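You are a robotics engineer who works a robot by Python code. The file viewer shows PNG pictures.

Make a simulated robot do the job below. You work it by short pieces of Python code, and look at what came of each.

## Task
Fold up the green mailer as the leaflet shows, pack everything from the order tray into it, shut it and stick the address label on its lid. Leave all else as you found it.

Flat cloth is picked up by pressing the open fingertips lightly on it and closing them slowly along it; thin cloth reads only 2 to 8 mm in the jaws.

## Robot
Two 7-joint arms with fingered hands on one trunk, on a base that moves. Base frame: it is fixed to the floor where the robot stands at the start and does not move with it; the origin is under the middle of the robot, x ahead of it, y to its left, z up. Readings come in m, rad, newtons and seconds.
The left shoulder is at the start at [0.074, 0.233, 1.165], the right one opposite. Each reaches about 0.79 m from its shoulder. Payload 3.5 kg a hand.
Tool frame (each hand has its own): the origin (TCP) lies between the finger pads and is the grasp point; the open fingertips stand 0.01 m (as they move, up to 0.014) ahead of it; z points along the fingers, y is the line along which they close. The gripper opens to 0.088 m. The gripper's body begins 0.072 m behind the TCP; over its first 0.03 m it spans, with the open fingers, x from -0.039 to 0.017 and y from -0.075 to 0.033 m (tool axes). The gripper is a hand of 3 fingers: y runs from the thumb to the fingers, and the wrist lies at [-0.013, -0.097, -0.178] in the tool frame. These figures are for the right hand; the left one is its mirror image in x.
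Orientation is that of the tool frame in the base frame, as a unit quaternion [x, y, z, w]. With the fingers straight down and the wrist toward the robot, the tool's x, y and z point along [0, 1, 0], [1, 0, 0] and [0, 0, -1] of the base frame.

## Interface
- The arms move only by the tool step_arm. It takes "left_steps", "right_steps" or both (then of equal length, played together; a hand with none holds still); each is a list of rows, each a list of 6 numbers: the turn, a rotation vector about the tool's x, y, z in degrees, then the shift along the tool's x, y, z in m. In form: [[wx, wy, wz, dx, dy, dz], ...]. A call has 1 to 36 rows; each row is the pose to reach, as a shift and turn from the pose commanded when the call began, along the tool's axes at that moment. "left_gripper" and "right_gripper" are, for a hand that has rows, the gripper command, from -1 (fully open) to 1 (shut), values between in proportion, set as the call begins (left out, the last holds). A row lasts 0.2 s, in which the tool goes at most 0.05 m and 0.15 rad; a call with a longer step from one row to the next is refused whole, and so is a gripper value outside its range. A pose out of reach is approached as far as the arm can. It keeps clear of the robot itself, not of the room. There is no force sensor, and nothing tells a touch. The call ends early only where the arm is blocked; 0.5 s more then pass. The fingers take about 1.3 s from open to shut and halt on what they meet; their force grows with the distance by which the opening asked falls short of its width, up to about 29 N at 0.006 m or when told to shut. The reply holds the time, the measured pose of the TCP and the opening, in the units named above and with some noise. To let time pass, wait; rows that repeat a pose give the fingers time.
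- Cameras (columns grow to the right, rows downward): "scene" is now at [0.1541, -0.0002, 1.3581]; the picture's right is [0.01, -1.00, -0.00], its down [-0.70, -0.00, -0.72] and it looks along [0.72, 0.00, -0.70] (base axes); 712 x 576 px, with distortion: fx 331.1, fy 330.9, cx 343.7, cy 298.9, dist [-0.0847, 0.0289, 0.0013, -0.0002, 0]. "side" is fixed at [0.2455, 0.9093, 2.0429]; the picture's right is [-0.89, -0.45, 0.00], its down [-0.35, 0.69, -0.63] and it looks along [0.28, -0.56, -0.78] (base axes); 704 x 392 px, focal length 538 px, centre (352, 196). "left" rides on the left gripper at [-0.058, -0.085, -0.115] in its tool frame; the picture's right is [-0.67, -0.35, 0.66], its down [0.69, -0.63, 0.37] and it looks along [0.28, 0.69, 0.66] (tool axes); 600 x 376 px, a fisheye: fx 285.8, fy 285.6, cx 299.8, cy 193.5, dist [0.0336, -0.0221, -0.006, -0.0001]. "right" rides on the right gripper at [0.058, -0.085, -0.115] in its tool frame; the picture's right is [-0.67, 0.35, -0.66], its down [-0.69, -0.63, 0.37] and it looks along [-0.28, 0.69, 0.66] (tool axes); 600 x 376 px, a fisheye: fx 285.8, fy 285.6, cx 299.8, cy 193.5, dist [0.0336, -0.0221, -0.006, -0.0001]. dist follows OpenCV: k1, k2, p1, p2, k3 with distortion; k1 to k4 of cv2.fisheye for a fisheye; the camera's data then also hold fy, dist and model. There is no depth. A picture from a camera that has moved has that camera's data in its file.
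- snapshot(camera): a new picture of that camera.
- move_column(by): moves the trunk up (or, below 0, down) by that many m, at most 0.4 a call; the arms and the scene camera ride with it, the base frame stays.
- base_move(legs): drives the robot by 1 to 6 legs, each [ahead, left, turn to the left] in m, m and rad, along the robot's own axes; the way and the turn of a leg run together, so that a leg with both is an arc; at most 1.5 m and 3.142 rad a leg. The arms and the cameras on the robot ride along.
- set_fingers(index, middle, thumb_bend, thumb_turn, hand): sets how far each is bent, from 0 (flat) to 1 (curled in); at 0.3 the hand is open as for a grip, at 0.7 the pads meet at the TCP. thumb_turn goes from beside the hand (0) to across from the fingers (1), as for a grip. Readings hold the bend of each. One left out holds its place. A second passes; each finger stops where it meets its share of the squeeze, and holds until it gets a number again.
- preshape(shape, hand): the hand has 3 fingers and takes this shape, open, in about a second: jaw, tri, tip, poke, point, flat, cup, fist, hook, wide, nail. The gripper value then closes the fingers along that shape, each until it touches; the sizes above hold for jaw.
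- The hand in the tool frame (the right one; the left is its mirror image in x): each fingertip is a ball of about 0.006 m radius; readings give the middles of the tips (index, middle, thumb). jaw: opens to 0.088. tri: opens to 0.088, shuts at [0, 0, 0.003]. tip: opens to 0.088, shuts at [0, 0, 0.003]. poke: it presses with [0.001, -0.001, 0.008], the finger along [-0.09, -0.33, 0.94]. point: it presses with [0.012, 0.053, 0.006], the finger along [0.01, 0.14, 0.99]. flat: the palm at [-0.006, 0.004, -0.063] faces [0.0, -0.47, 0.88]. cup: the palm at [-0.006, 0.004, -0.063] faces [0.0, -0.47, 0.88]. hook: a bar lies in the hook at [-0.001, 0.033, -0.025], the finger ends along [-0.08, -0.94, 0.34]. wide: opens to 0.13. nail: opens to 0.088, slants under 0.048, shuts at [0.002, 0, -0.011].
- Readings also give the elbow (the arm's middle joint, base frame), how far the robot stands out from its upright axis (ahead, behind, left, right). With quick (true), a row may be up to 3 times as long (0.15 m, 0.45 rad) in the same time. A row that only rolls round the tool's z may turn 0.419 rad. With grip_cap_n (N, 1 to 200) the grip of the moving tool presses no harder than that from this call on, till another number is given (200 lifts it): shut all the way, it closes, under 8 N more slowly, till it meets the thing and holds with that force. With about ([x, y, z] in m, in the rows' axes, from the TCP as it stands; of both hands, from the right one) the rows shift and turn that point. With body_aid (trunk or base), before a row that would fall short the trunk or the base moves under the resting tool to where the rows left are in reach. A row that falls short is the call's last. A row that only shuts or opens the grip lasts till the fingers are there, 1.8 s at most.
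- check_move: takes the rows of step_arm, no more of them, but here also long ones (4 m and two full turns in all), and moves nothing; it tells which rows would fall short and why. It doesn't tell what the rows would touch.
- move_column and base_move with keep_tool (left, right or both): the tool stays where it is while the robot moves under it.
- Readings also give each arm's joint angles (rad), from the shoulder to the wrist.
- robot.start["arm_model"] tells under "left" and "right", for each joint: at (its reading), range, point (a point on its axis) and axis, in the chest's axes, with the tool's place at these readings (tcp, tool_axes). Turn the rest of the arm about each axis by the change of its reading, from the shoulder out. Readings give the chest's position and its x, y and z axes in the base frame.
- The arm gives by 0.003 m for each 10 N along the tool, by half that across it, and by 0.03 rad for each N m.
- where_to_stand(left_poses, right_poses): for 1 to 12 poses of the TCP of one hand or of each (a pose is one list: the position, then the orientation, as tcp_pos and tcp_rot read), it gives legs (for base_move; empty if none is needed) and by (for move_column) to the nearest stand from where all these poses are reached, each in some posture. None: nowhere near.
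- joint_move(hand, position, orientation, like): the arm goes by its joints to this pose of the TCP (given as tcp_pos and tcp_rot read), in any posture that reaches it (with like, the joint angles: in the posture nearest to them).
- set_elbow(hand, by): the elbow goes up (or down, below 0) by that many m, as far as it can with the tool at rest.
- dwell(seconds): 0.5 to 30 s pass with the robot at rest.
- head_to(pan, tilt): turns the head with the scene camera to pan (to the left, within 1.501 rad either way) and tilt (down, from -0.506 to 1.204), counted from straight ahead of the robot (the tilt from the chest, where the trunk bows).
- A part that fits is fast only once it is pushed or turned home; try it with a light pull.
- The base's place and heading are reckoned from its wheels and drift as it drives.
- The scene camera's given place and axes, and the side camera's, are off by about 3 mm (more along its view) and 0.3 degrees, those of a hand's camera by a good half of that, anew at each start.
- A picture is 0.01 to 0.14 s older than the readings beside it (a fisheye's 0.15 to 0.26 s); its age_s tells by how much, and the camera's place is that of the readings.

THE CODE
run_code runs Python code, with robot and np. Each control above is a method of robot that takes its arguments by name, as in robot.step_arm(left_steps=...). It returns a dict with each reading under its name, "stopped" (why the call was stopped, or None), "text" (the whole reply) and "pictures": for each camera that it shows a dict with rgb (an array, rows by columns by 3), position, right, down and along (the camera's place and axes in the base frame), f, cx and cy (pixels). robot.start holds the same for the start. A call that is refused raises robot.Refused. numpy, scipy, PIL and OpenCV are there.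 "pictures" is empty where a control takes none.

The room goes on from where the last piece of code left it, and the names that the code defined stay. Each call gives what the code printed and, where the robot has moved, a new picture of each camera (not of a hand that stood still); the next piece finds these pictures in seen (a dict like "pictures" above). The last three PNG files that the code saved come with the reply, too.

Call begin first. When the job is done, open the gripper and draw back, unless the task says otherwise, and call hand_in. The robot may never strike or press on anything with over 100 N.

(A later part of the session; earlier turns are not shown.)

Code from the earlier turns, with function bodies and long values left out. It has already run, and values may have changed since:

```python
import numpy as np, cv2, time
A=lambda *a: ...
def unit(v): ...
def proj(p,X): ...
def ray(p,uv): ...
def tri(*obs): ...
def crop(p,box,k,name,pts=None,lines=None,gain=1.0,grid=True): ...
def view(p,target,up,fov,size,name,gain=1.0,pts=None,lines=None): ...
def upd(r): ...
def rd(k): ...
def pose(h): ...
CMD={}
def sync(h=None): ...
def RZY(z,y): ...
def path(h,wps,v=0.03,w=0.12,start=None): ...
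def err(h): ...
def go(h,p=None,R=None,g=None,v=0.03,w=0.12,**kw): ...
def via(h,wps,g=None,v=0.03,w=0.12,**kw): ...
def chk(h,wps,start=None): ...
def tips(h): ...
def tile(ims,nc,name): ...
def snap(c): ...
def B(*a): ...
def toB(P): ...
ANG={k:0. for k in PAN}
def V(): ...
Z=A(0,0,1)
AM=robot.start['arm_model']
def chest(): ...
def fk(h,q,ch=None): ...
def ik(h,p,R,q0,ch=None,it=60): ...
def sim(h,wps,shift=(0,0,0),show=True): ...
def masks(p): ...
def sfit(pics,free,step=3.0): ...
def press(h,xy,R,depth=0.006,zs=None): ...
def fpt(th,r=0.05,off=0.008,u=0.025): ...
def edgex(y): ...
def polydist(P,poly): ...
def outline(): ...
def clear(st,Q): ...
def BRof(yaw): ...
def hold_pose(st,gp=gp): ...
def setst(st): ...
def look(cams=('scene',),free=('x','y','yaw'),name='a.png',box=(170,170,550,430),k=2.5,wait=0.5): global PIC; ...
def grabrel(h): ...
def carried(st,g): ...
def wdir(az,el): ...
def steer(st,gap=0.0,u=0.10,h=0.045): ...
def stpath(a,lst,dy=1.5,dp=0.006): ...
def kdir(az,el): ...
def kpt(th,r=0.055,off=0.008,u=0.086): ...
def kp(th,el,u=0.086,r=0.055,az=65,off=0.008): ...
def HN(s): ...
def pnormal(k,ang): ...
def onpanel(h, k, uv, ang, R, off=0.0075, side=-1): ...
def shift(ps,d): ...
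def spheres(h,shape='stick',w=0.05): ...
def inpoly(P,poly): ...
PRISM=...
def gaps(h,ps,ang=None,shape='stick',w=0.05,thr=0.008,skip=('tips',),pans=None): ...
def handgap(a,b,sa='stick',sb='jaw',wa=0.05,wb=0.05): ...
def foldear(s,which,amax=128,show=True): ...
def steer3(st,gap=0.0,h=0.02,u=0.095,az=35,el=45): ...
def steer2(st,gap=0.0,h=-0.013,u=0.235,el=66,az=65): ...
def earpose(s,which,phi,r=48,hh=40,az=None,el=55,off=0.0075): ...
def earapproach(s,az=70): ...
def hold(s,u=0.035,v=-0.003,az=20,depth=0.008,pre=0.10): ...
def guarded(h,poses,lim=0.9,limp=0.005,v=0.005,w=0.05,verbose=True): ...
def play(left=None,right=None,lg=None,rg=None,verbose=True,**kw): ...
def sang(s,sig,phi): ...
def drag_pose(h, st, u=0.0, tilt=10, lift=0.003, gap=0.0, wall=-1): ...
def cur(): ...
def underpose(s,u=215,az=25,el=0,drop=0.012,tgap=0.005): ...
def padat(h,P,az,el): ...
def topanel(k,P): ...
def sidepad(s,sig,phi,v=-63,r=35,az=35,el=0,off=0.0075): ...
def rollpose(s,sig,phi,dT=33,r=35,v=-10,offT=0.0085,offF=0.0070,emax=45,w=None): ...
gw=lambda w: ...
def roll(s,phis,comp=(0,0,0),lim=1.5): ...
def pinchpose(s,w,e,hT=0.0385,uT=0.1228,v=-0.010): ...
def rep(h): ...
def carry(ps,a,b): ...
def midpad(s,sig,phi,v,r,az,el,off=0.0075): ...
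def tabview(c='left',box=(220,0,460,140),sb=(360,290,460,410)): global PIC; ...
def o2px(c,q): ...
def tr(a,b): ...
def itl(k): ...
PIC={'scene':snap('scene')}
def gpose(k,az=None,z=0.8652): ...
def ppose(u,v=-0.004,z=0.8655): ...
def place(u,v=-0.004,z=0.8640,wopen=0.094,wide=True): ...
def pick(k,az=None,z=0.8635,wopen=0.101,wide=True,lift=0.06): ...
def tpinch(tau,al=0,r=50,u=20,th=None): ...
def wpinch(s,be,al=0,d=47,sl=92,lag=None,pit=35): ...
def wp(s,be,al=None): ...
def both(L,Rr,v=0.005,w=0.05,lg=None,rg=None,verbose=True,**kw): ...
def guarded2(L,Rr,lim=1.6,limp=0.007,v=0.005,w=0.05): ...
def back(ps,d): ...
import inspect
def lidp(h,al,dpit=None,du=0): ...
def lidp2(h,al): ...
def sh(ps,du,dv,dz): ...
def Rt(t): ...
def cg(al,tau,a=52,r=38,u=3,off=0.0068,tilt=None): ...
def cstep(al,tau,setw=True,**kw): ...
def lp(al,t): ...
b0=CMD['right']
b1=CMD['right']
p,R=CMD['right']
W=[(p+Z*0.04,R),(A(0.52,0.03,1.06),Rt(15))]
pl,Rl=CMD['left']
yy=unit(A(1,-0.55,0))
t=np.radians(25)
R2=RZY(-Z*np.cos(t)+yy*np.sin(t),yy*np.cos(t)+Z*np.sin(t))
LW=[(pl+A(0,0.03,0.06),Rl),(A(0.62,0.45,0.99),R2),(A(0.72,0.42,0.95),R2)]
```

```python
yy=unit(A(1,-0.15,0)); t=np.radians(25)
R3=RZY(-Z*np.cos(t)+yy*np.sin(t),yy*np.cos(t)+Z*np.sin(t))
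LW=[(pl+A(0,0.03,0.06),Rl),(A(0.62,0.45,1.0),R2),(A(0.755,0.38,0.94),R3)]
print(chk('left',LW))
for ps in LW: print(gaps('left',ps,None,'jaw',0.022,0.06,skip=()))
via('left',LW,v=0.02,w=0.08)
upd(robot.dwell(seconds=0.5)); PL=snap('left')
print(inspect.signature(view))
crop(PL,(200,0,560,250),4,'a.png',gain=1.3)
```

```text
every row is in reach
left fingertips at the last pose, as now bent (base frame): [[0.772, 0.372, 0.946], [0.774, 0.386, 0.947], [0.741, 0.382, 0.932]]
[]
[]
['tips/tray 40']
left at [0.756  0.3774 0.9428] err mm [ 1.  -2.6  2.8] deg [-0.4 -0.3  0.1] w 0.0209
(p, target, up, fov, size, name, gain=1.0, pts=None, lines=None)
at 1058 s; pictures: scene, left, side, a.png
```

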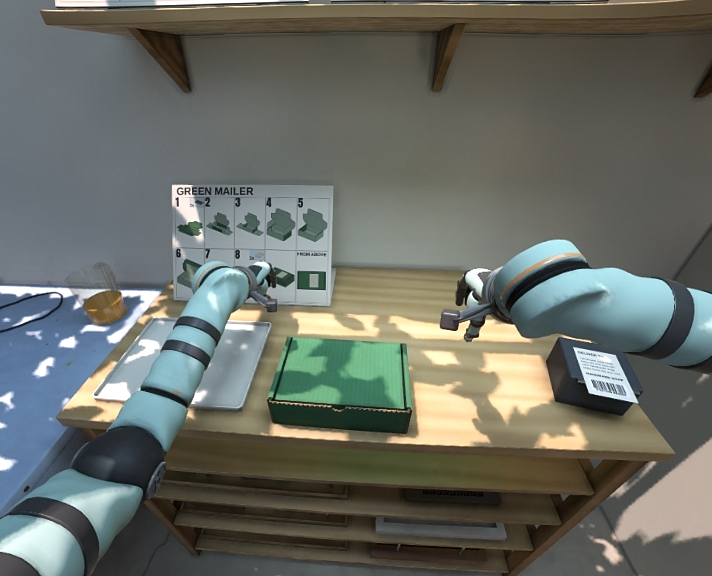

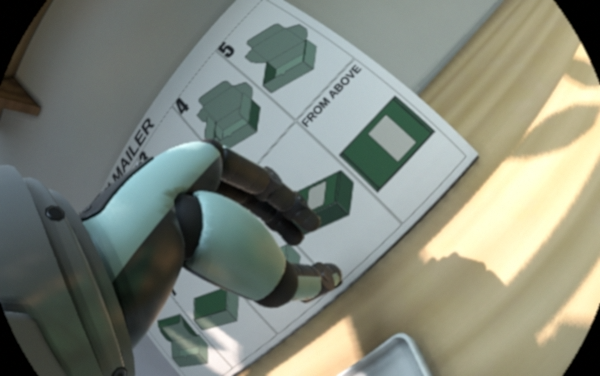

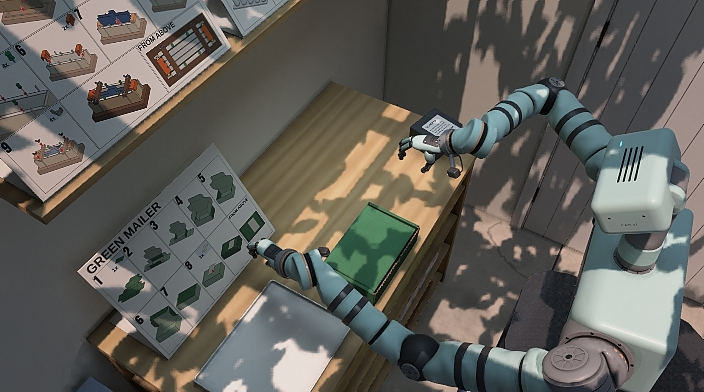

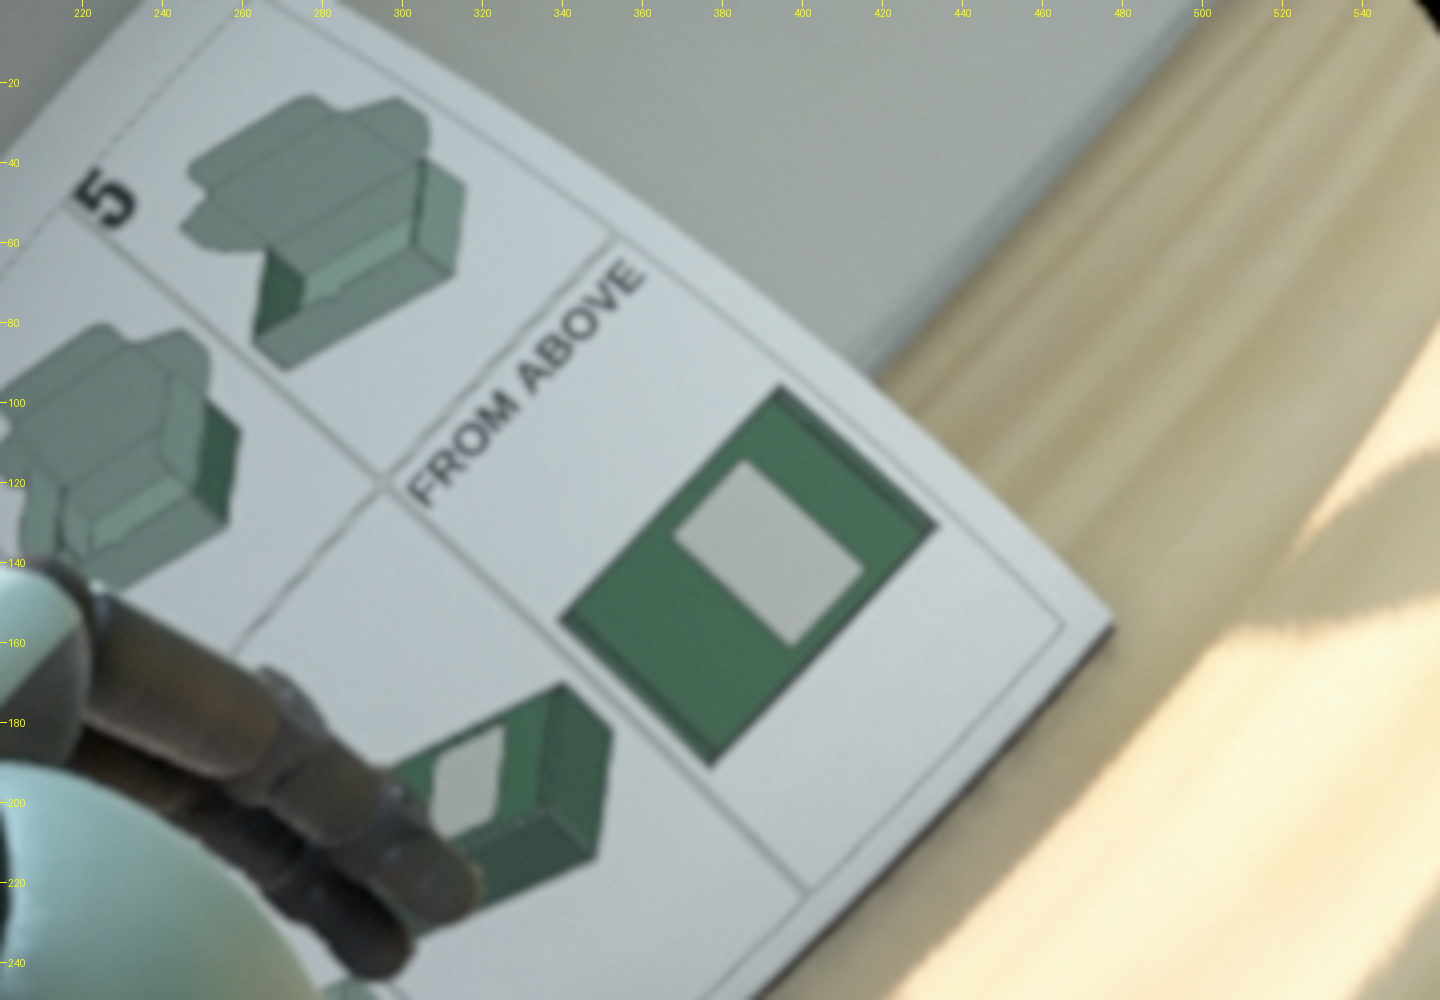

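```python
import cv2
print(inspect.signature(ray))
def nrm(px):
    r=ray(PL,px); r=r[-1] if isinstance(r,tuple) else r
    r=np.asarray(r); c=A(r@A(PL['right']),r@A(PL['down']),r@A(PL['along'])); return c[:2]/c[2]
g=[(557,620),(780,383),(939,525),(711,769)]; l=[(672,537),(745,458),(865,569),(791,648)]
G=np.float32([nrm((x/4+200-0.5,y/4-0.5)) for x,y in g]); L_=np.float32([nrm((x/4+200-0.5,y/4-0.5)) for x,y in l])
H=cv2.getPerspectiveTransform(G,np.float32([(-117,75.5),(117,75.5),(117,-75.5),(-117,-75.5)]))
q=cv2.perspectiveTransform(L_[None],H)[0]; print(q.round(1),q.mean(0))
via('left',[(A(0.745,0.50,0.95),R3)],v=0.02)
upd(robot.dwell(seconds=0.5)); PL2=snap('left')
view(PL2,A(0.85,0.39,0.93),Z,60,1000,'a.png',gain=1.3)
```

```text
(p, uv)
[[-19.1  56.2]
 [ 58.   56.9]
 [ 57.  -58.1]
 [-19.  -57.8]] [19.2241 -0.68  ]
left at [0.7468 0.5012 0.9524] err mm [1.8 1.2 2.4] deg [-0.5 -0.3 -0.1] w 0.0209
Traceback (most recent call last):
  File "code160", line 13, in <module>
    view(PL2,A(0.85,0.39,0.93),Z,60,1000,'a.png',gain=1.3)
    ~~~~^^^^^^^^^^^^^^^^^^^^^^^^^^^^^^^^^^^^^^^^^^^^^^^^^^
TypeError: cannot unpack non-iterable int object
at 1061 s; pictures: scene, left, side
```

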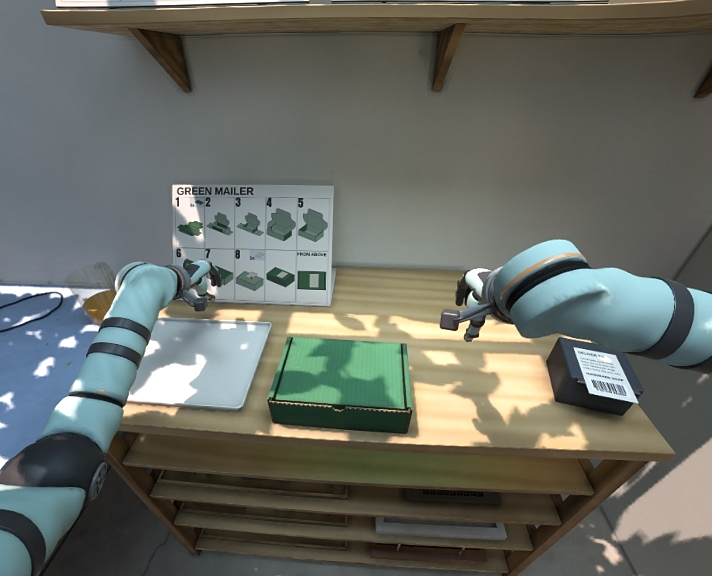

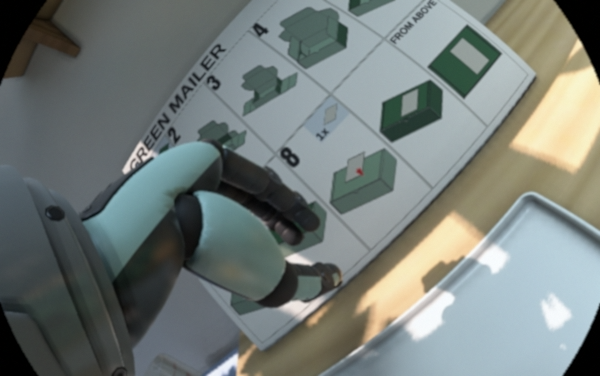

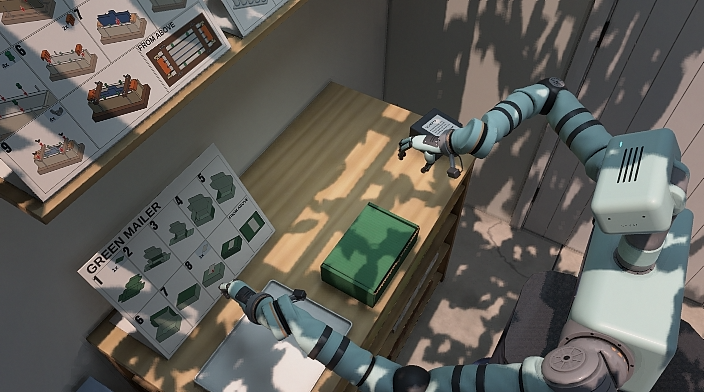

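```python
view(PL2,A(0.85,0.39,0.94),Z,65,(1500,900),'a.png',gain=1.5)
```

```text
at 1061 s; pictures: a.png
```

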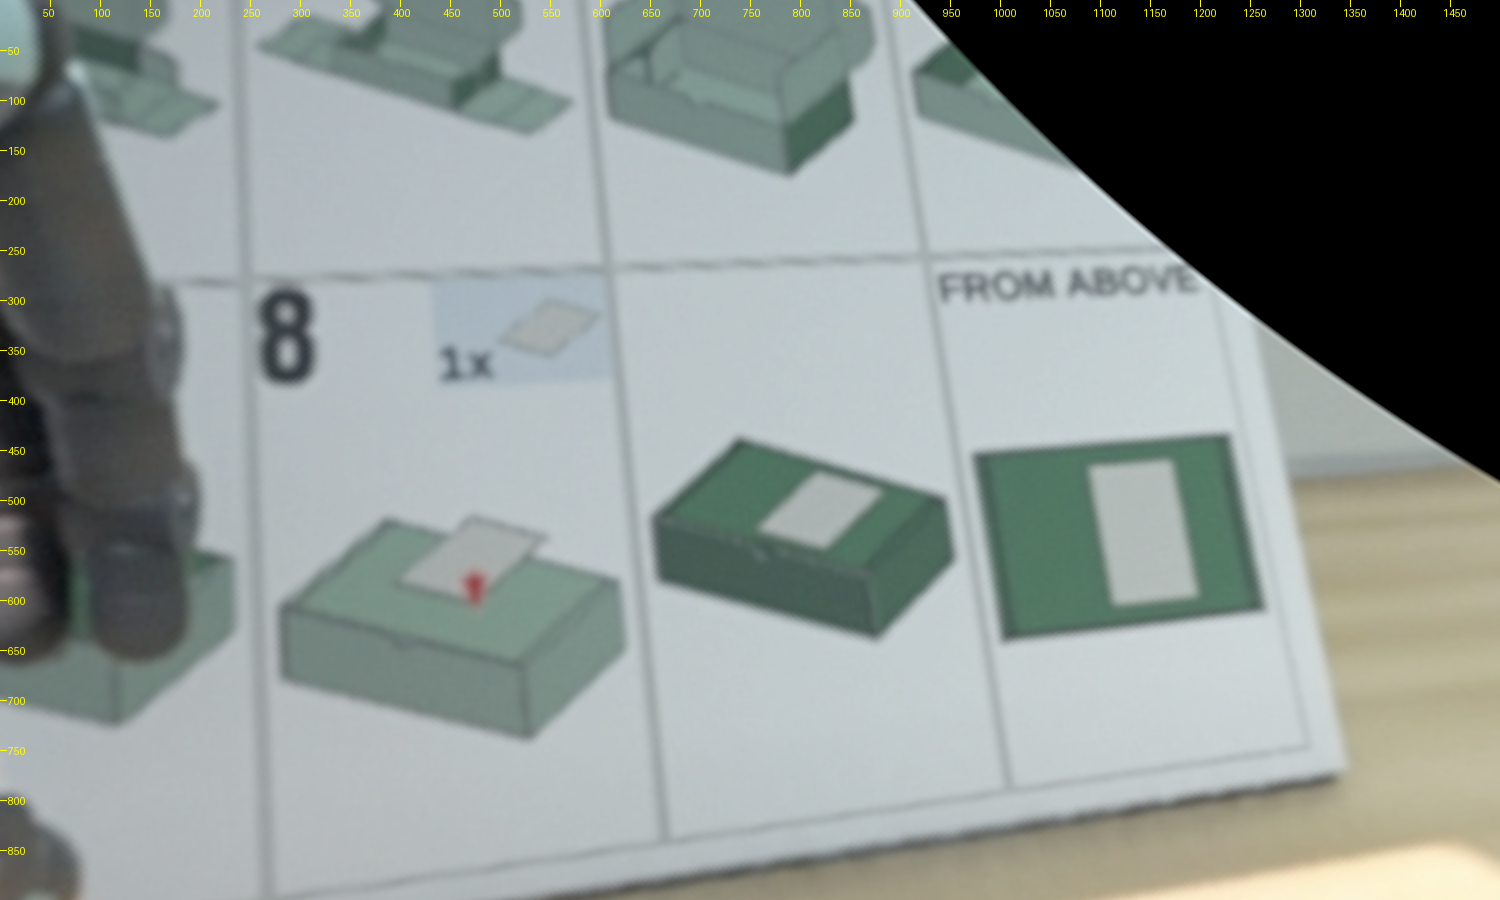

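```python
LW=[(A(0.62,0.48,1.0),R3),(A(0.52,0.46,1.03),RZY(-Z,A(1,-0.4,0)))]
print(chk('left',LW)); via('left',LW,v=0.025,w=0.1)
def Ryt(yaw,t):
    yy=A(np.cos(np.radians(yaw)),np.sin(np.radians(yaw)),0); t=np.radians(t)
    return RZY(-Z*np.cos(t)+yy*np.sin(t),yy*np.cos(t)+Z*np.sin(t))
W=[(A(0.55,-0.15,1.06),Ryt(-10,10)),(A(0.56,-0.36,1.02),Ryt(-17,5))]
print(chk('right',W))
for ps in W: print(gaps('right',ps,None,'jaw',0.05,0.06,skip=()))
upd(robot.head_to(pan=-0.75,tilt=0.62)); DS=[snap('scene'),snap('side')]
via('right',W,v=0.025,w=0.1)
upd(robot.dwell(seconds=0.5)); DS.append(snap('right'))
tile([crop(DS[0],(220,180,480,400),3.6,None,gain=1.2),crop(DS[2],(0,0,600,376),1.58,None)],2,'a.png')
```

```text
every row is in reach
left fingertips at the last pose, as now bent (base frame): [[0.535, 0.448, 1.027], [0.54, 0.461, 1.028], [0.504, 0.466, 1.028]]
left at [0.5206 0.4605 1.0318] err mm [0.6 0.5 1.8] deg [-0.5 -0.2  0.3] w 0.0209
every row is in reach
right fingertips at the last pose, as now bent (base frame): [[0.59, -0.364, 1.019], [0.586, -0.377, 1.019], [0.528, -0.35, 1.014]]
[]
[]
right at [ 0.5594 -0.3603  1.0208] err mm [-0.6 -0.3  0.8] deg [ 0.4  0.  -0.1] w 0.0491
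at 1070 s; pictures: scene, right, left, side, a.png
```

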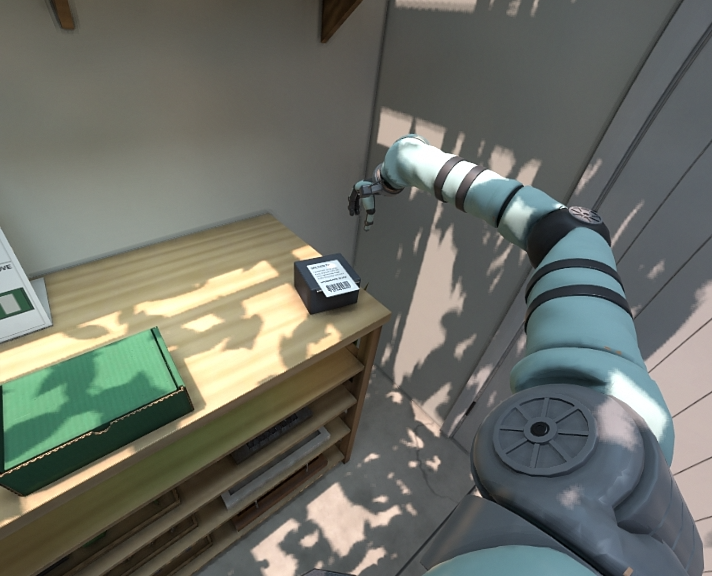

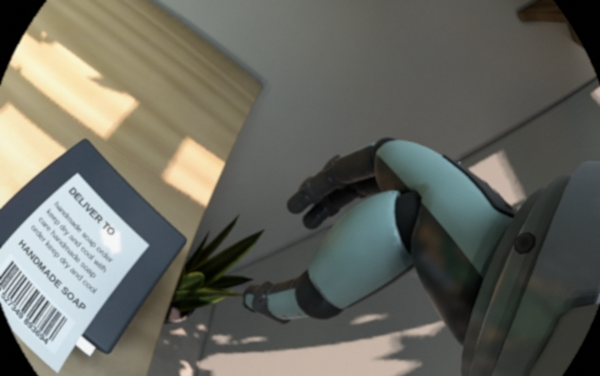

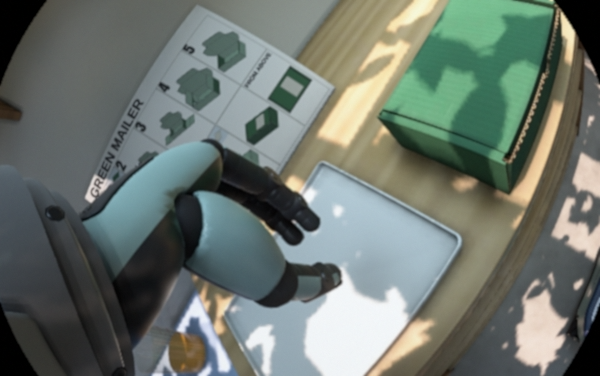

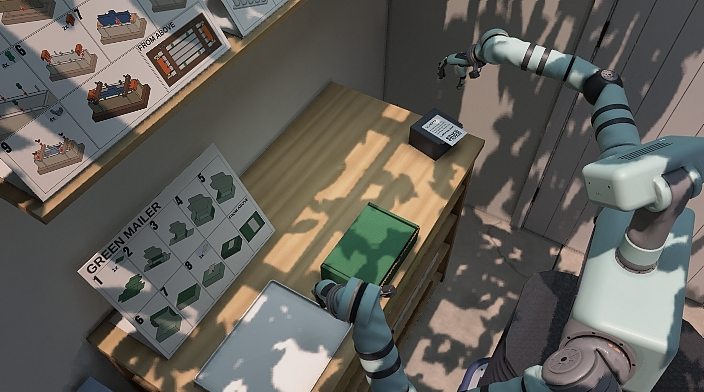

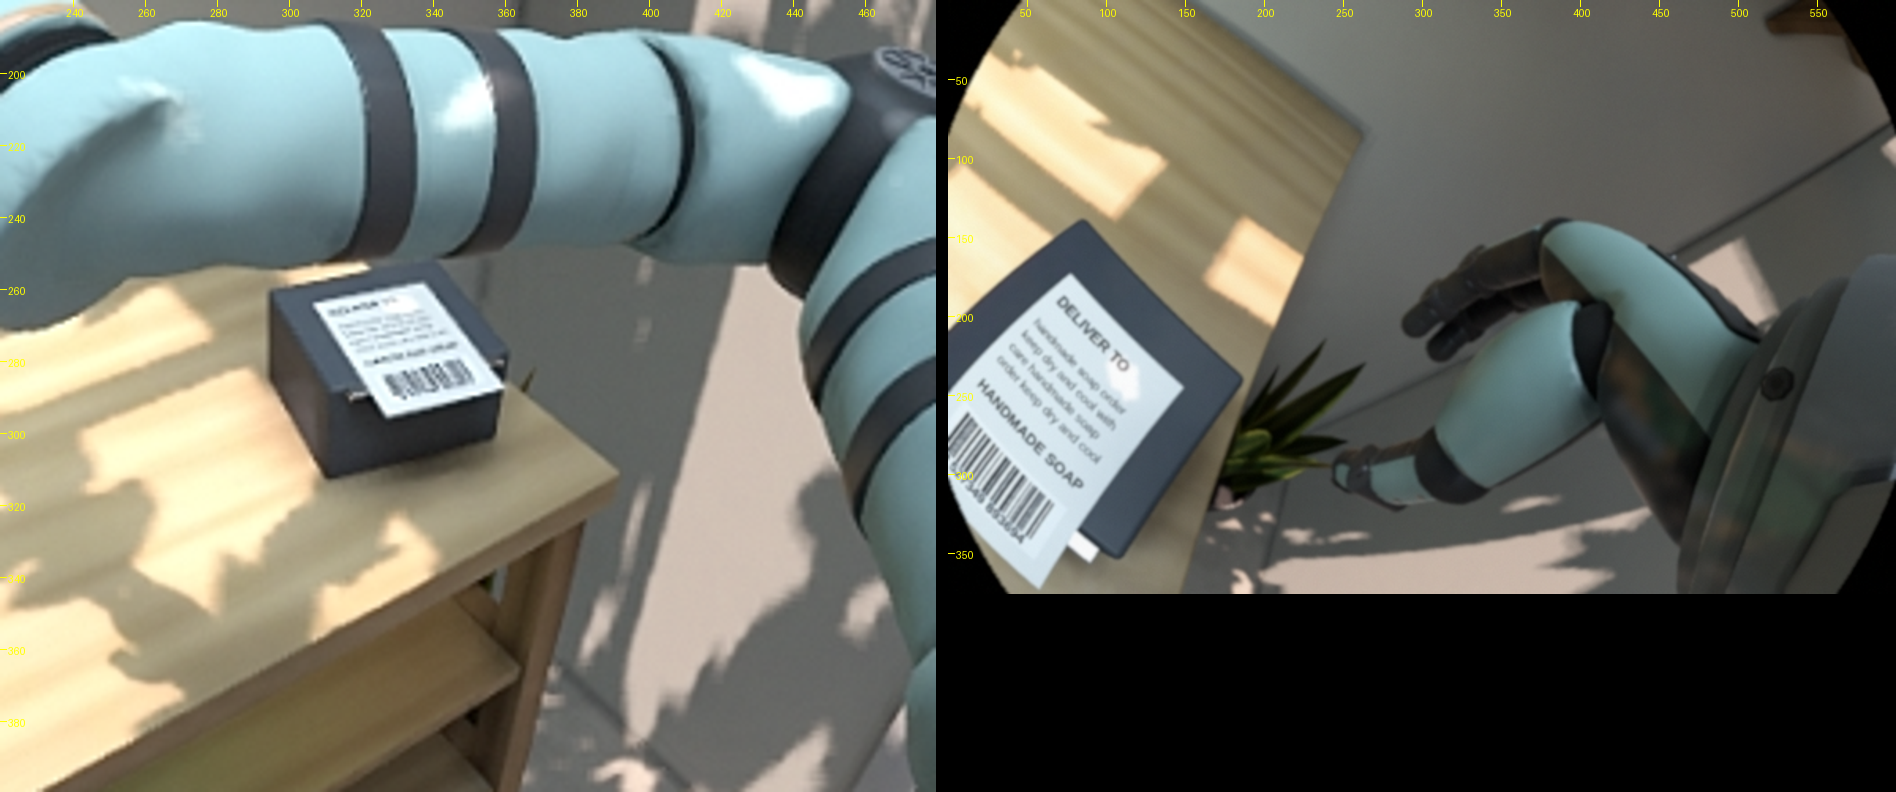

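```python
DS.append(snap('scene'))
W2=[(A(0.50,-0.27,1.03),Ryt(-17,5))]; W3=[(A(0.46,-0.26,1.02),Ryt(-17,35)),(A(0.43,-0.25,0.97),Ryt(-17,65))]
print(chk('right',W2+W3)); sim('right',W2+W3)
for ps in W2+W3: print(gaps('right',ps,None,'jaw',0.05,0.06,skip=()))
via('right',W2,v=0.02,w=0.1); upd(robot.dwell(seconds=0.5)); DS.append(snap('right'))
via('right',W3,v=0.015,w=0.08); upd(robot.dwell(seconds=0.5)); DS.append(snap('right'))
tile([crop(DS[4],(0,100,330,376),2.8,None),crop(DS[5],(0,100,330,376),2.8,None),crop(DS[2],(0,100,330,376),2.8,None),crop(DS[3],(280,240,390,332),8.4,None)],2,'a.png')
```

```text
every row is in reach
right fingertips at the last pose, as now bent (base frame): [[0.446, -0.249, 0.996], [0.442, -0.263, 0.996], [0.418, -0.246, 0.94]]
 q [ 0.89  1.78 -0.8   1.81  1.54 -1.05  1.12] miss 0.000 margin 0.70 elbow [ 0.11 -0.31  1.22]
 q [ 0.63  2.04 -0.97  2.24  0.15 -0.88  2.36] miss 0.000 margin 0.27 elbow [ 0.06 -0.3   1.27]
 q [ 0.39  1.71 -1.14  2.17 -0.43 -1.71  2.97] miss 0.000 margin 0.03 elbow [ 0.09 -0.33  1.17]
[]
['tips/disp 59']
['tips/disp 46']
right at [ 0.5007 -0.2704  1.0314] err mm [ 0.7 -0.4  1.4] deg [ 0.4 -0.1 -0.1] w 0.0491
right at [ 0.4301 -0.2486  0.9685] err mm [ 0.1  1.4 -1.5] deg [0.2 0.3 0. ] w 0.0491
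at 1076 s; pictures: scene, right, side, a.png
```

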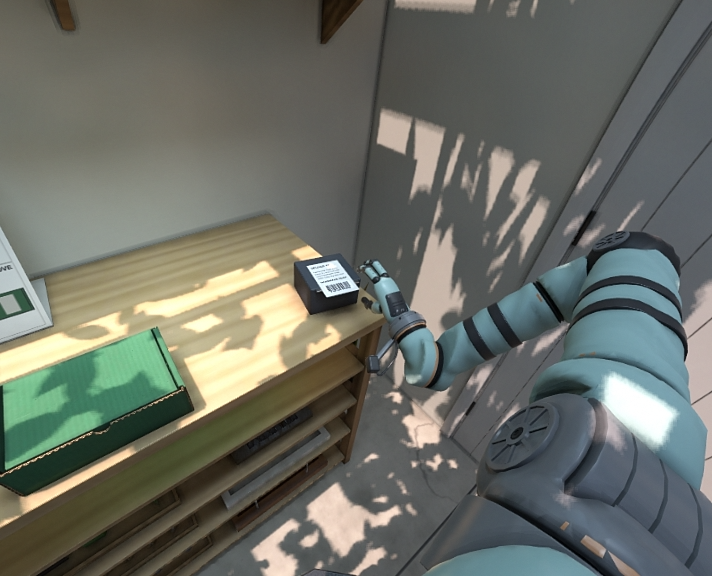

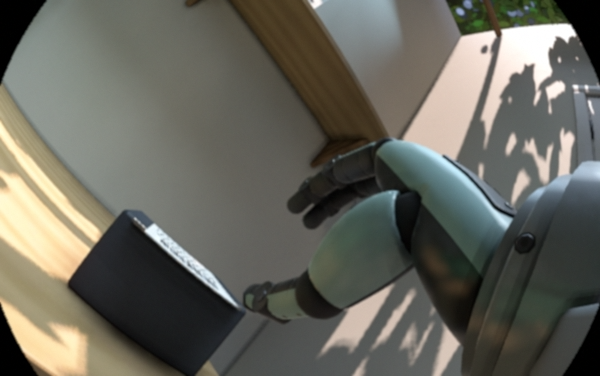

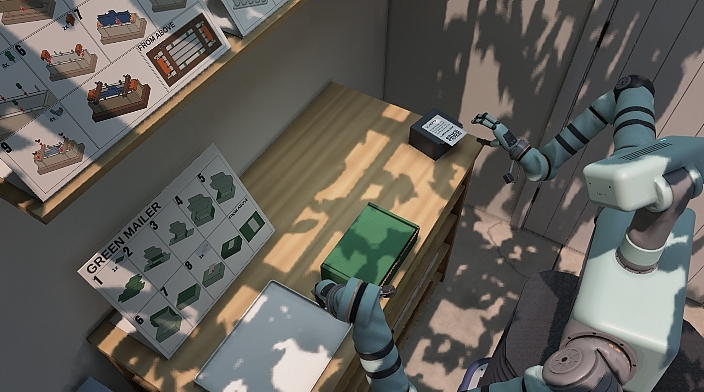

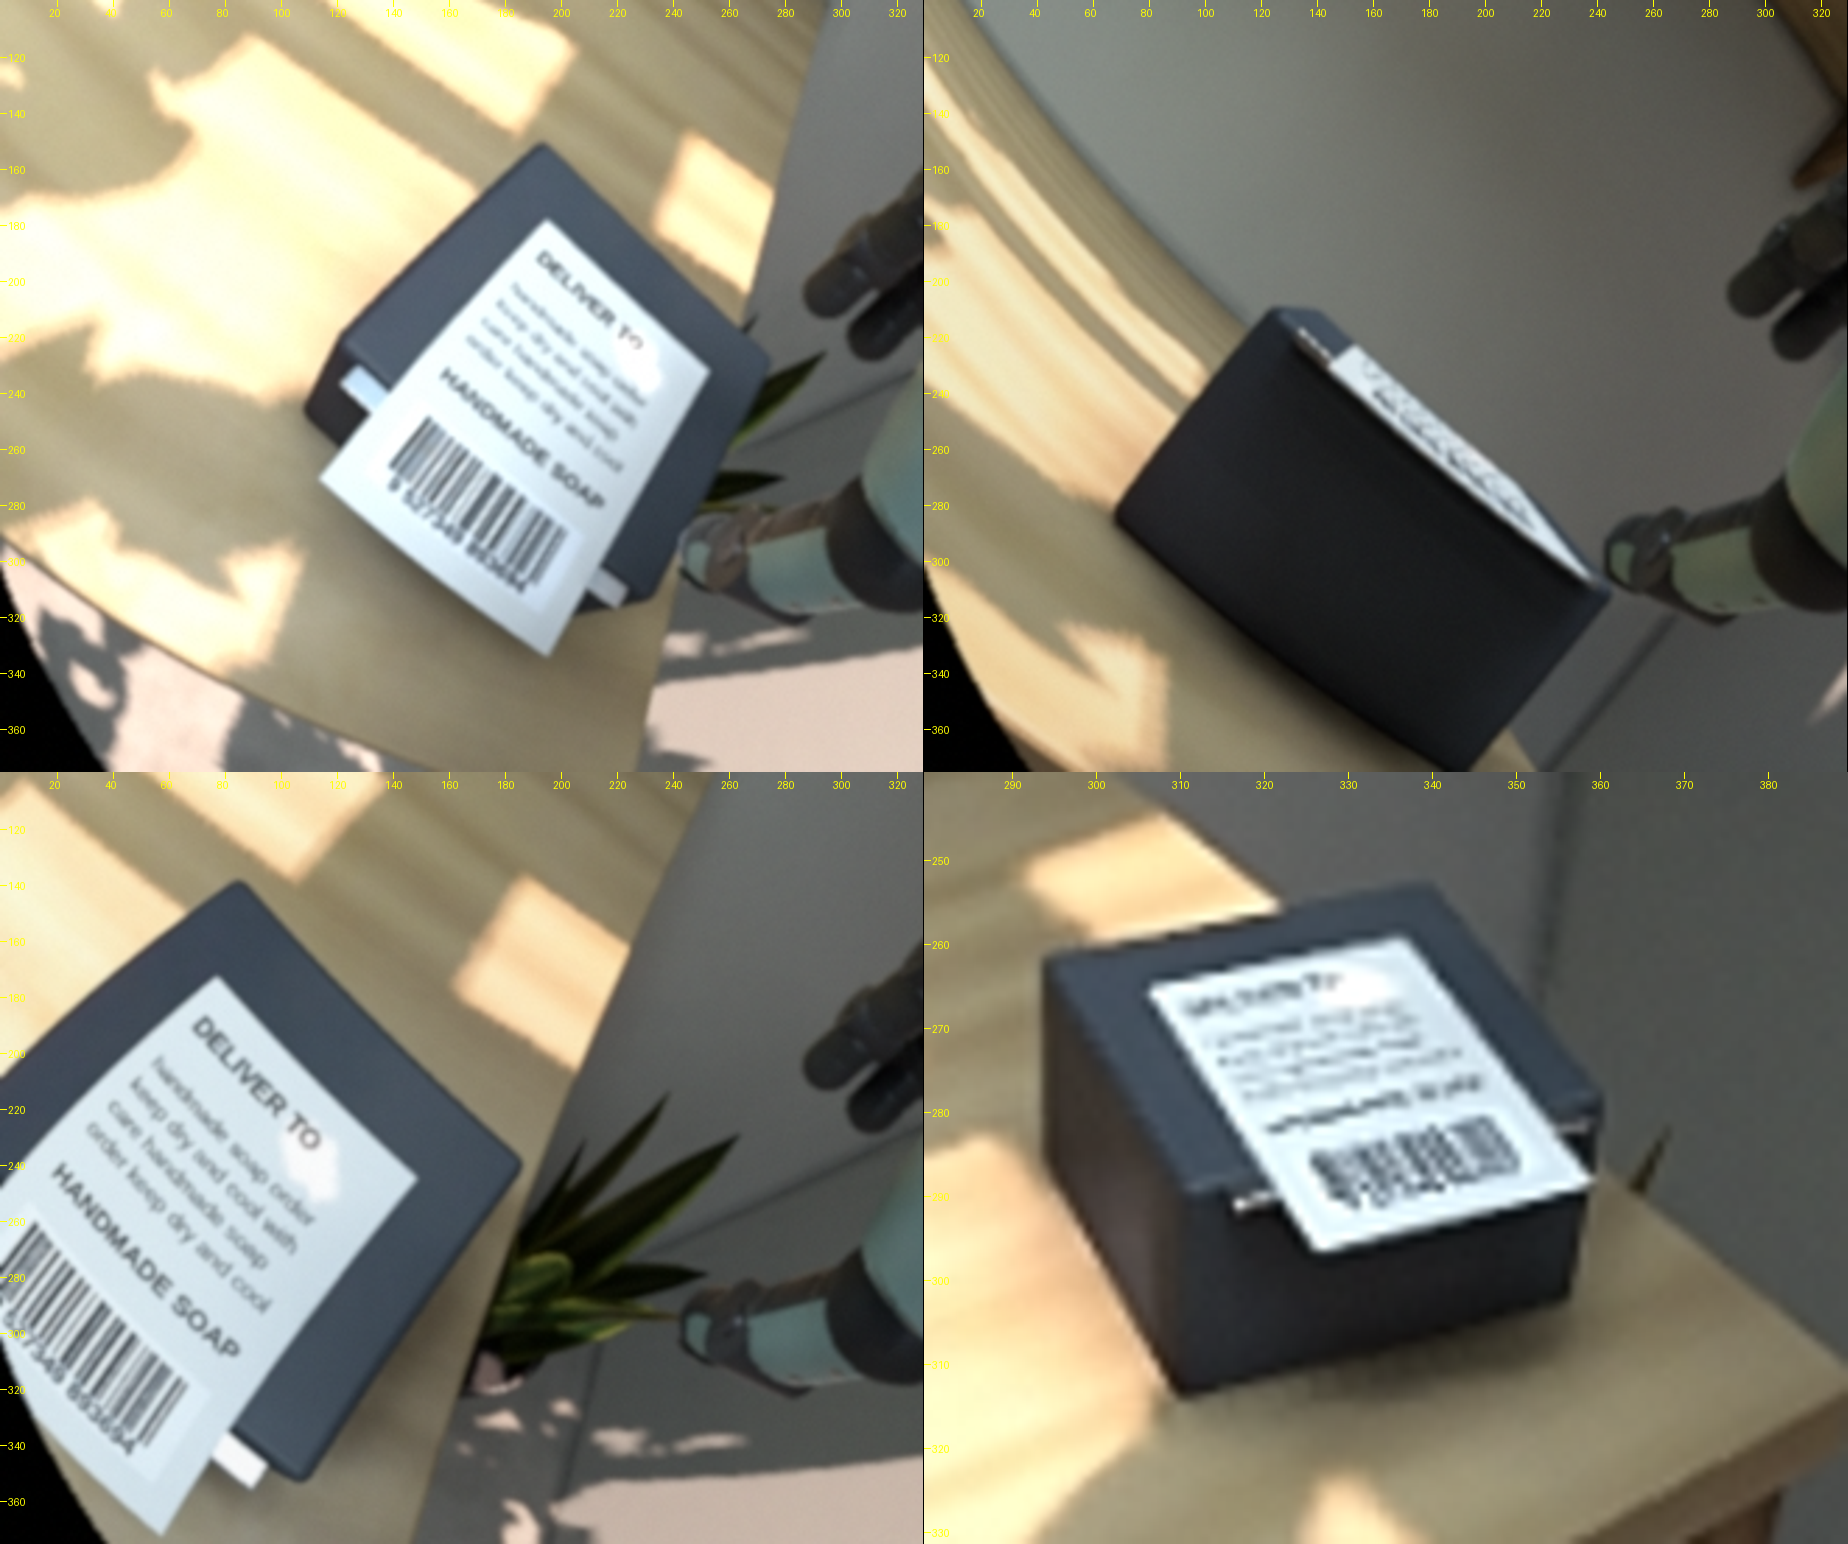

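```python
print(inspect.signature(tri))
h_=lambda x,y:(x/2.8-0.5,100+y/2.8-0.5); s_=lambda x,y:(280+x/8.4-0.5,240+y/8.4-0.5)
OBSL={'FL':[(DS[4],h_(547,220)),(DS[2],h_(217,204)),(DS[5],h_(429,343)),(DS[3],s_(224,214))],
'FR':[(DS[4],h_(711,371)),(DS[2],h_(418,407)),(DS[3],s_(483,166))],
'NR':[(DS[4],h_(548,657)),(DS[2],h_(161,763)),(DS[5],h_(664,584)),(DS[3],s_(671,411))],
'NL':[(DS[4],h_(319,479)),(DS[5],h_(405,362)),(DS[3],s_(390,479))],
'barL':[(DS[4],h_(340,385)),(DS[5],h_(1296-924,338)),(DS[3],s_(1236-924,1210-772))],
'barR':[(DS[4],h_(615,607)),(DS[2],h_(253,717)),(DS[3],s_(1590-924,1128-772))],
'dFL':[(DS[4],h_(543,142)),(DS[2],h_(240,879-772)),(DS[3],s_(1043-924,956-772))],
'dFR':[(DS[4],h_(772,361)),(DS[2],h_(523,1163-772)),(DS[3],s_(1431-924,880-772))],
'dbNL':[(DS[4],h_(303,408)),(DS[5],h_(1114-924,518)),(DS[3],s_(1180-924,1400-772))]}
def tri2(obs):
    M=np.zeros((3,3));b=np.zeros(3)
    for p,uv in obs:
        r=ray(p,uv); r=unit(np.asarray(r[-1] if isinstance(r,tuple) else r)); o=A(p['position']); wgt=1/np.linalg.norm(o-A(0.54,-0.26,0.92))**2
        Pm=(np.eye(3)-np.outer(r,r))*wgt; M+=Pm; b+=Pm@o
    X=np.linalg.solve(M,b)
    return X,[np.round(np.ravel(proj(p,X))[:2]-A(uv),1).tolist() for p,uv in obs]
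LC={}
for k,o in OBSL.items():
    X,r=tri2(o); LC[k]=X; print(k,X.round(4),r)
for a,b in (('FL','FR'),('NL','NR'),('NL','FL'),('NR','FR')):
    d=LC[b]-LC[a]; print(a,b,round(np.linalg.norm(d)*1000,1),round(np.degrees(np.arctan2(d[1],d[0])),1))
print(np.round(rd('right_joint angles'),2),rd('right_elbow'))
```

```text
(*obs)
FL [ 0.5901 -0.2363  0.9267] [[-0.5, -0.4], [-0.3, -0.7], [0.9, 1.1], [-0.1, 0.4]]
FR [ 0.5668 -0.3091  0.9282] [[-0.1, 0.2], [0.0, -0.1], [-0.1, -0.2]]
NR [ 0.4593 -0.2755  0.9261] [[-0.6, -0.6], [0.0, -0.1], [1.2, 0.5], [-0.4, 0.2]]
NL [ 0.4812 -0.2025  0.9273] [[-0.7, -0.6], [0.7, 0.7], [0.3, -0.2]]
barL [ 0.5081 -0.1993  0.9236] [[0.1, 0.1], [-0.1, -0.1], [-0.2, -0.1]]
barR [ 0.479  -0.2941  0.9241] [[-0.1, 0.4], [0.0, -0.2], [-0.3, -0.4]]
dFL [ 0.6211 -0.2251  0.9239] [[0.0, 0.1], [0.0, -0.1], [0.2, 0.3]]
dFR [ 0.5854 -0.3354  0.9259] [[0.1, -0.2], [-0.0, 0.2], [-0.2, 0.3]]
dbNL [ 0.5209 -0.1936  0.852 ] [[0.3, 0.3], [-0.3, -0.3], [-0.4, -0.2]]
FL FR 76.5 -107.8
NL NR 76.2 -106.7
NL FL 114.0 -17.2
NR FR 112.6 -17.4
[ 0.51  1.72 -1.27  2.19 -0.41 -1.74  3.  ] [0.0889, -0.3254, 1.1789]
at 1076 s; pictures: none, as the robot has not moved
```

```python
LY=-17.2; LD=A(np.cos(np.radians(LY)),np.sin(np.radians(LY)),0); LS=np.cross(Z,LD)
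LCEN=np.mean([LC[k] for k in ('FL','FR','NL','NR')],0); LN=LCEN-LD*0.057; print(LCEN,LN)
GR=(LN+LD*0.008,Ryt(LY,85))
PLc=[(B(A(0.019,-0.05,0.105)),Rt(70)),(B(A(0.019,-0.05,0.086)),Rt(55))]
print(rd('trunk travel left (down, up)'),rd('chest axes'))
rg=A(AM['right']['range']); rng=np.random.default_rng(0)
cp,cR=chest()
for dz in (0,-0.08,-0.16,-0.24):
    ch=(cp+A(0,0,dz),cR); sols=[]
    for i in range(25):
        q0_=A(rd('right_joint angles'))+rng.normal(0,0.6,7); q0_=np.clip(q0_,rg[:,0],rg[:,1])
        q,n=ik('right',*GR,q0_,ch,80)
        if n<1e-3: sols.append((np.minimum(q-rg[:,0],rg[:,1]-q).min(),q))
    sols.sort(key=lambda s:-s[0]); print('dz',dz,len(sols))
    for m,q in sols[:2]:
        print('  ',round(m,2),q.round(2),fk('right',q,ch)[2][3].round(2))
        qq=q
        for ps in path('right',[(GR[0]+A(0,0,0.06),GR[1]),(A(0.5,0,1.02),Rt(75))]+PLc,0.04,0.2,start=GR):
            qq,n=ik('right',*ps,qq,ch,20)
        print('     ->',round(n,4),qq.round(2),np.minimum(qq-rg[:,0],rg[:,1]-qq).min().round(2),fk('right',qq,ch)[2][3].round(2))
```

```text
[ 0.5244 -0.2558  0.927 ] [ 0.4699 -0.239   0.927 ]
[-0.23, 0.225] [[0.9911, 0.0002, -0.1334], [-0.0001, 1.0, 0.0008], [0.1334, -0.0008, 0.9911]]
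dz 0 25
   0.11 [ 0.12  1.08 -0.61  1.67 -1.12 -1.5   2.89] [ 0.07 -0.28  0.99]
     -> 0.0 [ 0.53  0.2  -0.91  1.89 -0.59 -1.52  1.65] 0.6 [ 0.18 -0.05  0.88]
   0.06 [ 0.18  1.14 -0.73  1.67 -1.01 -1.6   2.94] [ 0.08 -0.29  1.01]
     -> 0.0 [ 0.57  0.23 -0.95  1.9  -0.54 -1.58  1.7 ] 0.62 [ 0.19 -0.06  0.89]
dz -0.08 24
   0.39 [-0.03  1.05 -0.24  1.9  -1.17 -1.17  2.61] [ 0.03 -0.29  0.91]
     -> 0.0 [ 0.61  0.12 -0.8   2.04 -0.44 -1.61  1.42] 0.47 [ 0.2  -0.02  0.81]
   0.36 [-0.01  1.11 -0.3   1.9  -1.11 -1.25  2.64] [ 0.04 -0.29  0.93]
     -> 0.0 [ 0.64  0.15 -0.82  2.04 -0.41 -1.66  1.46] 0.47 [ 0.2  -0.03  0.82]
dz -0.16 25
   0.36 [ 0.02  1.43 -0.32  2.08 -0.73 -1.43  2.64] [ 0.06 -0.32  0.94]
     -> 0.0 [ 0.91  0.21 -0.8   2.13 -0.04 -2.    1.55] 0.38 [ 0.27 -0.03  0.79]
   0.34 [ 0.04  1.46 -0.35  2.08 -0.7  -1.46  2.66] [ 0.06 -0.33  0.95]
     -> 0.0 [ 0.91  0.21 -0.81  2.13 -0.03 -2.    1.55] 0.38 [ 0.27 -0.03  0.79]
dz -0.24 24
   0.33 [-0.11  1.63 -0.04  2.18 -0.48 -1.41  2.6 ] [ 0.05 -0.33  0.92]
     -> 0.2358 [-0.92  2.57  1.39  2.22  1.35 -2.34  3.  ] 0.0 [ 0.21 -0.19  1.08]
   0.32 [-0.09  1.71 -0.11  2.18 -0.44 -1.49  2.68] [ 0.06 -0.33  0.95]
     -> 0.2358 [-0.92  2.57  1.39  2.22  1.35 -2.34  3.  ] 0.0 [ 0.21 -0.19  1.08]
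at 1076 s; pictures: none, as the robot has not moved
```

```python
go('right',A(0.425,-0.235,0.975),Ryt(-17,62),v=0.01)
r=upd(robot.move_column(by=-0.09,keep_tool='both')); print(r['stopped'],[l for l in r['text'].split('\n') if l.split(':')[0] not in r])
sync('left');sync('right')
print(pose('right')[0],pose('left')[0],np.round(rd('right_joint angles'),2),rd('right_elbow'))
r=upd(robot.set_elbow(hand='right',by=-0.15)); print(r['stopped'],[l for l in r['text'].split('\n') if l.split(':')[0] not in r])
sync('right')
print(pose('right')[0],np.round(rd('right_joint angles'),2),rd('right_elbow'),rd('chest position'))
PRE=(GR[0]-LD*0.04,GR[1])
W=[PRE,GR,(GR[0]+A(0,0,0.06),GR[1]),(A(0.5,0,1.02),Rt(75))]+PLc
print(chk('right',W)); sim('right',W)
```

```text
right at [ 0.424  -0.2342  0.9749] err mm [-1.   0.8 -0.1] deg [ 0.1  0.1 -0. ] w 0.0491
None []
[ 0.4236 -0.2347  0.9751] [0.5211 0.4612 1.0337] [ 0.61  2.07 -1.22  2.48 -0.26 -1.71  3.02] [0.0837, -0.3037, 1.2005]
None []
[ 0.4238 -0.2334  0.9759] [ 2.    2.18 -2.56  2.46 -0.51 -1.43  2.72] [0.0322, -0.3136, 1.1463] [0.0231, 0.2127, 1.085]
right hand would fall short: row 1, 2, 3, 4 (row 1: joint 3, 7 at its end (1 is at the shoulder); short by 0.039 m and 0.297 rad; another posture of the arm reaches the last pose; with body_aid the robot looks for a place from which the rows are in reach)
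right fingertips at the last pose, as now bent (base frame): [[0.513, 0.201, 0.96], [0.512, 0.187, 0.96], [0.476, 0.2, 0.908]]
 q [ 0.13  1.51 -0.76  2.1  -0.67 -1.94  2.99] miss 0.032 margin 0.01 elbow [ 0.09 -0.33  1.03]
 q [ 0.19  1.44 -0.7   1.98 -0.74 -1.76  2.92] miss 0.000 margin 0.08 elbow [ 0.1  -0.32  1.02]
 q [ 0.03  1.54 -0.42  2.11 -0.67 -1.66  2.82] miss 0.000 margin 0.18 elbow [ 0.08 -0.33  1.05]
 q [ 0.62  1.04 -0.71  2.44 -0.41 -1.56  1.93] miss 0.000 margin 0.07 elbow [ 0.2  -0.26  0.93]
 q [ 0.81  0.33 -1.05  2.06 -0.58 -1.79  1.77] miss 0.000 margin 0.45 elbow [ 0.26 -0.07  0.84]
 q [ 0.76  0.25 -0.93  2.12 -0.32 -1.85  1.61] miss 0.000 margin 0.39 elbow [ 0.24 -0.05  0.83]
at 1080 s; pictures: scene, right, side
```

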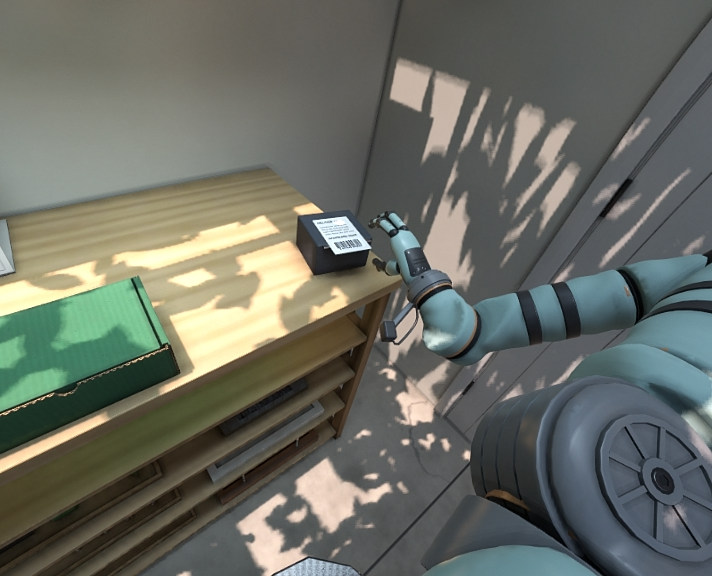

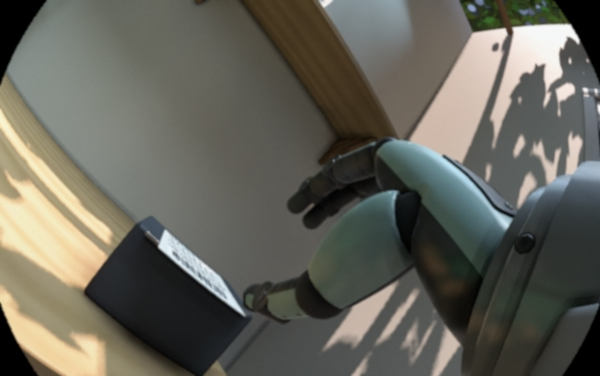

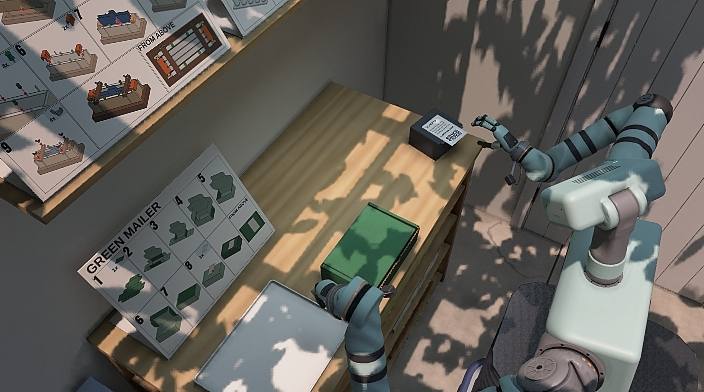

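```python
r=upd(robot.base_move(legs=[[-0.05,-0.10,0]])); print(r['stopped'],rd('robot x, y, heading')); sync('left'); sync('right')
q0=A(rd('right_joint angles'))
P1=(A(0.44,-0.16,1.07),Rt(70))
qt,n=ik('right',*P1,A(0.5,0.6,-0.3,2.2,-0.5,-1.4,1.8)); print(qt.round(2),n,fk('right',qt)[2][3].round(2))
for t in np.linspace(0,1,11):
    r=fk('right',q0+(qt-q0)*t); print(r[0].round(3),r[2][3].round(2),gaps('right',(r[0],r[1]),None,'jaw',0.05,0.08,skip=()))
qq=qt
for ps in [PRE,GR,(GR[0]+A(0,0,0.06),GR[1]),(A(0.5,0,1.02),Rt(75))]+PLc:
    qq,n=ik('right',*ps,qq); print(round(n,4),qq.round(2),np.minimum(qq-rg[:,0],rg[:,1]-qq).min().round(2),fk('right',qq)[2][3].round(2))
```

```text
None [-0.0636, 0.1124, -0.002]
[ 0.36  0.97 -0.11  2.51 -0.06 -1.26  1.5 ] 0.01858037700582774 [ 0.09 -0.37  0.91]
[ 0.374 -0.333  0.978] [-0.01 -0.41  1.15] []
[ 0.403 -0.301  0.994] [ 0.02 -0.41  1.16] ['tips/disp 72']
[ 0.427 -0.257  1.001] [ 0.06 -0.41  1.17] ['tips/disp 56']
[ 0.445 -0.207  1.002] [ 0.09 -0.41  1.16] ['tips/disp 46']
[ 0.454 -0.156  1.002] [ 0.13 -0.41  1.14] ['tips/disp 64']
[ 0.456 -0.112  1.006] [ 0.15 -0.4   1.11] []
[ 0.455 -0.082  1.016] [ 0.16 -0.4   1.07] []
[ 0.455 -0.07   1.03 ] [ 0.16 -0.39  1.03] []
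[ 0.455 -0.08   1.046] [ 0.15 -0.38  0.99] []
[ 0.455 -0.114  1.058] [ 0.13 -0.38  0.95] []
[ 0.45  -0.171  1.062] [ 0.09 -0.37  0.91] []
0.0 [ 0.04  0.65 -0.21  2.09 -1.38 -0.98  2.2 ] 0.42 [-0.   -0.3   0.83]
0.0 [ 0.14  0.66 -0.2   1.97 -1.36 -0.95  2.22] 0.54 [ 0.03 -0.3   0.83]
0.0 [ 0.18  0.69 -0.11  2.12 -1.13 -0.87  1.95] 0.39 [ 0.04 -0.31  0.84]
0.0 [ 0.59  0.32 -0.52  2.17 -0.71 -1.12  1.32] 0.35 [ 0.16 -0.19  0.82]
0.0002 [ 0.74 -0.15 -0.79  1.6  -1.04 -1.32  1.58] 0.25 [ 0.17 -0.04  0.83]
0.0001 [ 0.73 -0.22 -0.72  1.66 -0.75 -1.41  1.38] 0.18 [ 0.16 -0.02  0.83]
at 1082 s; pictures: scene, right, left, side
```

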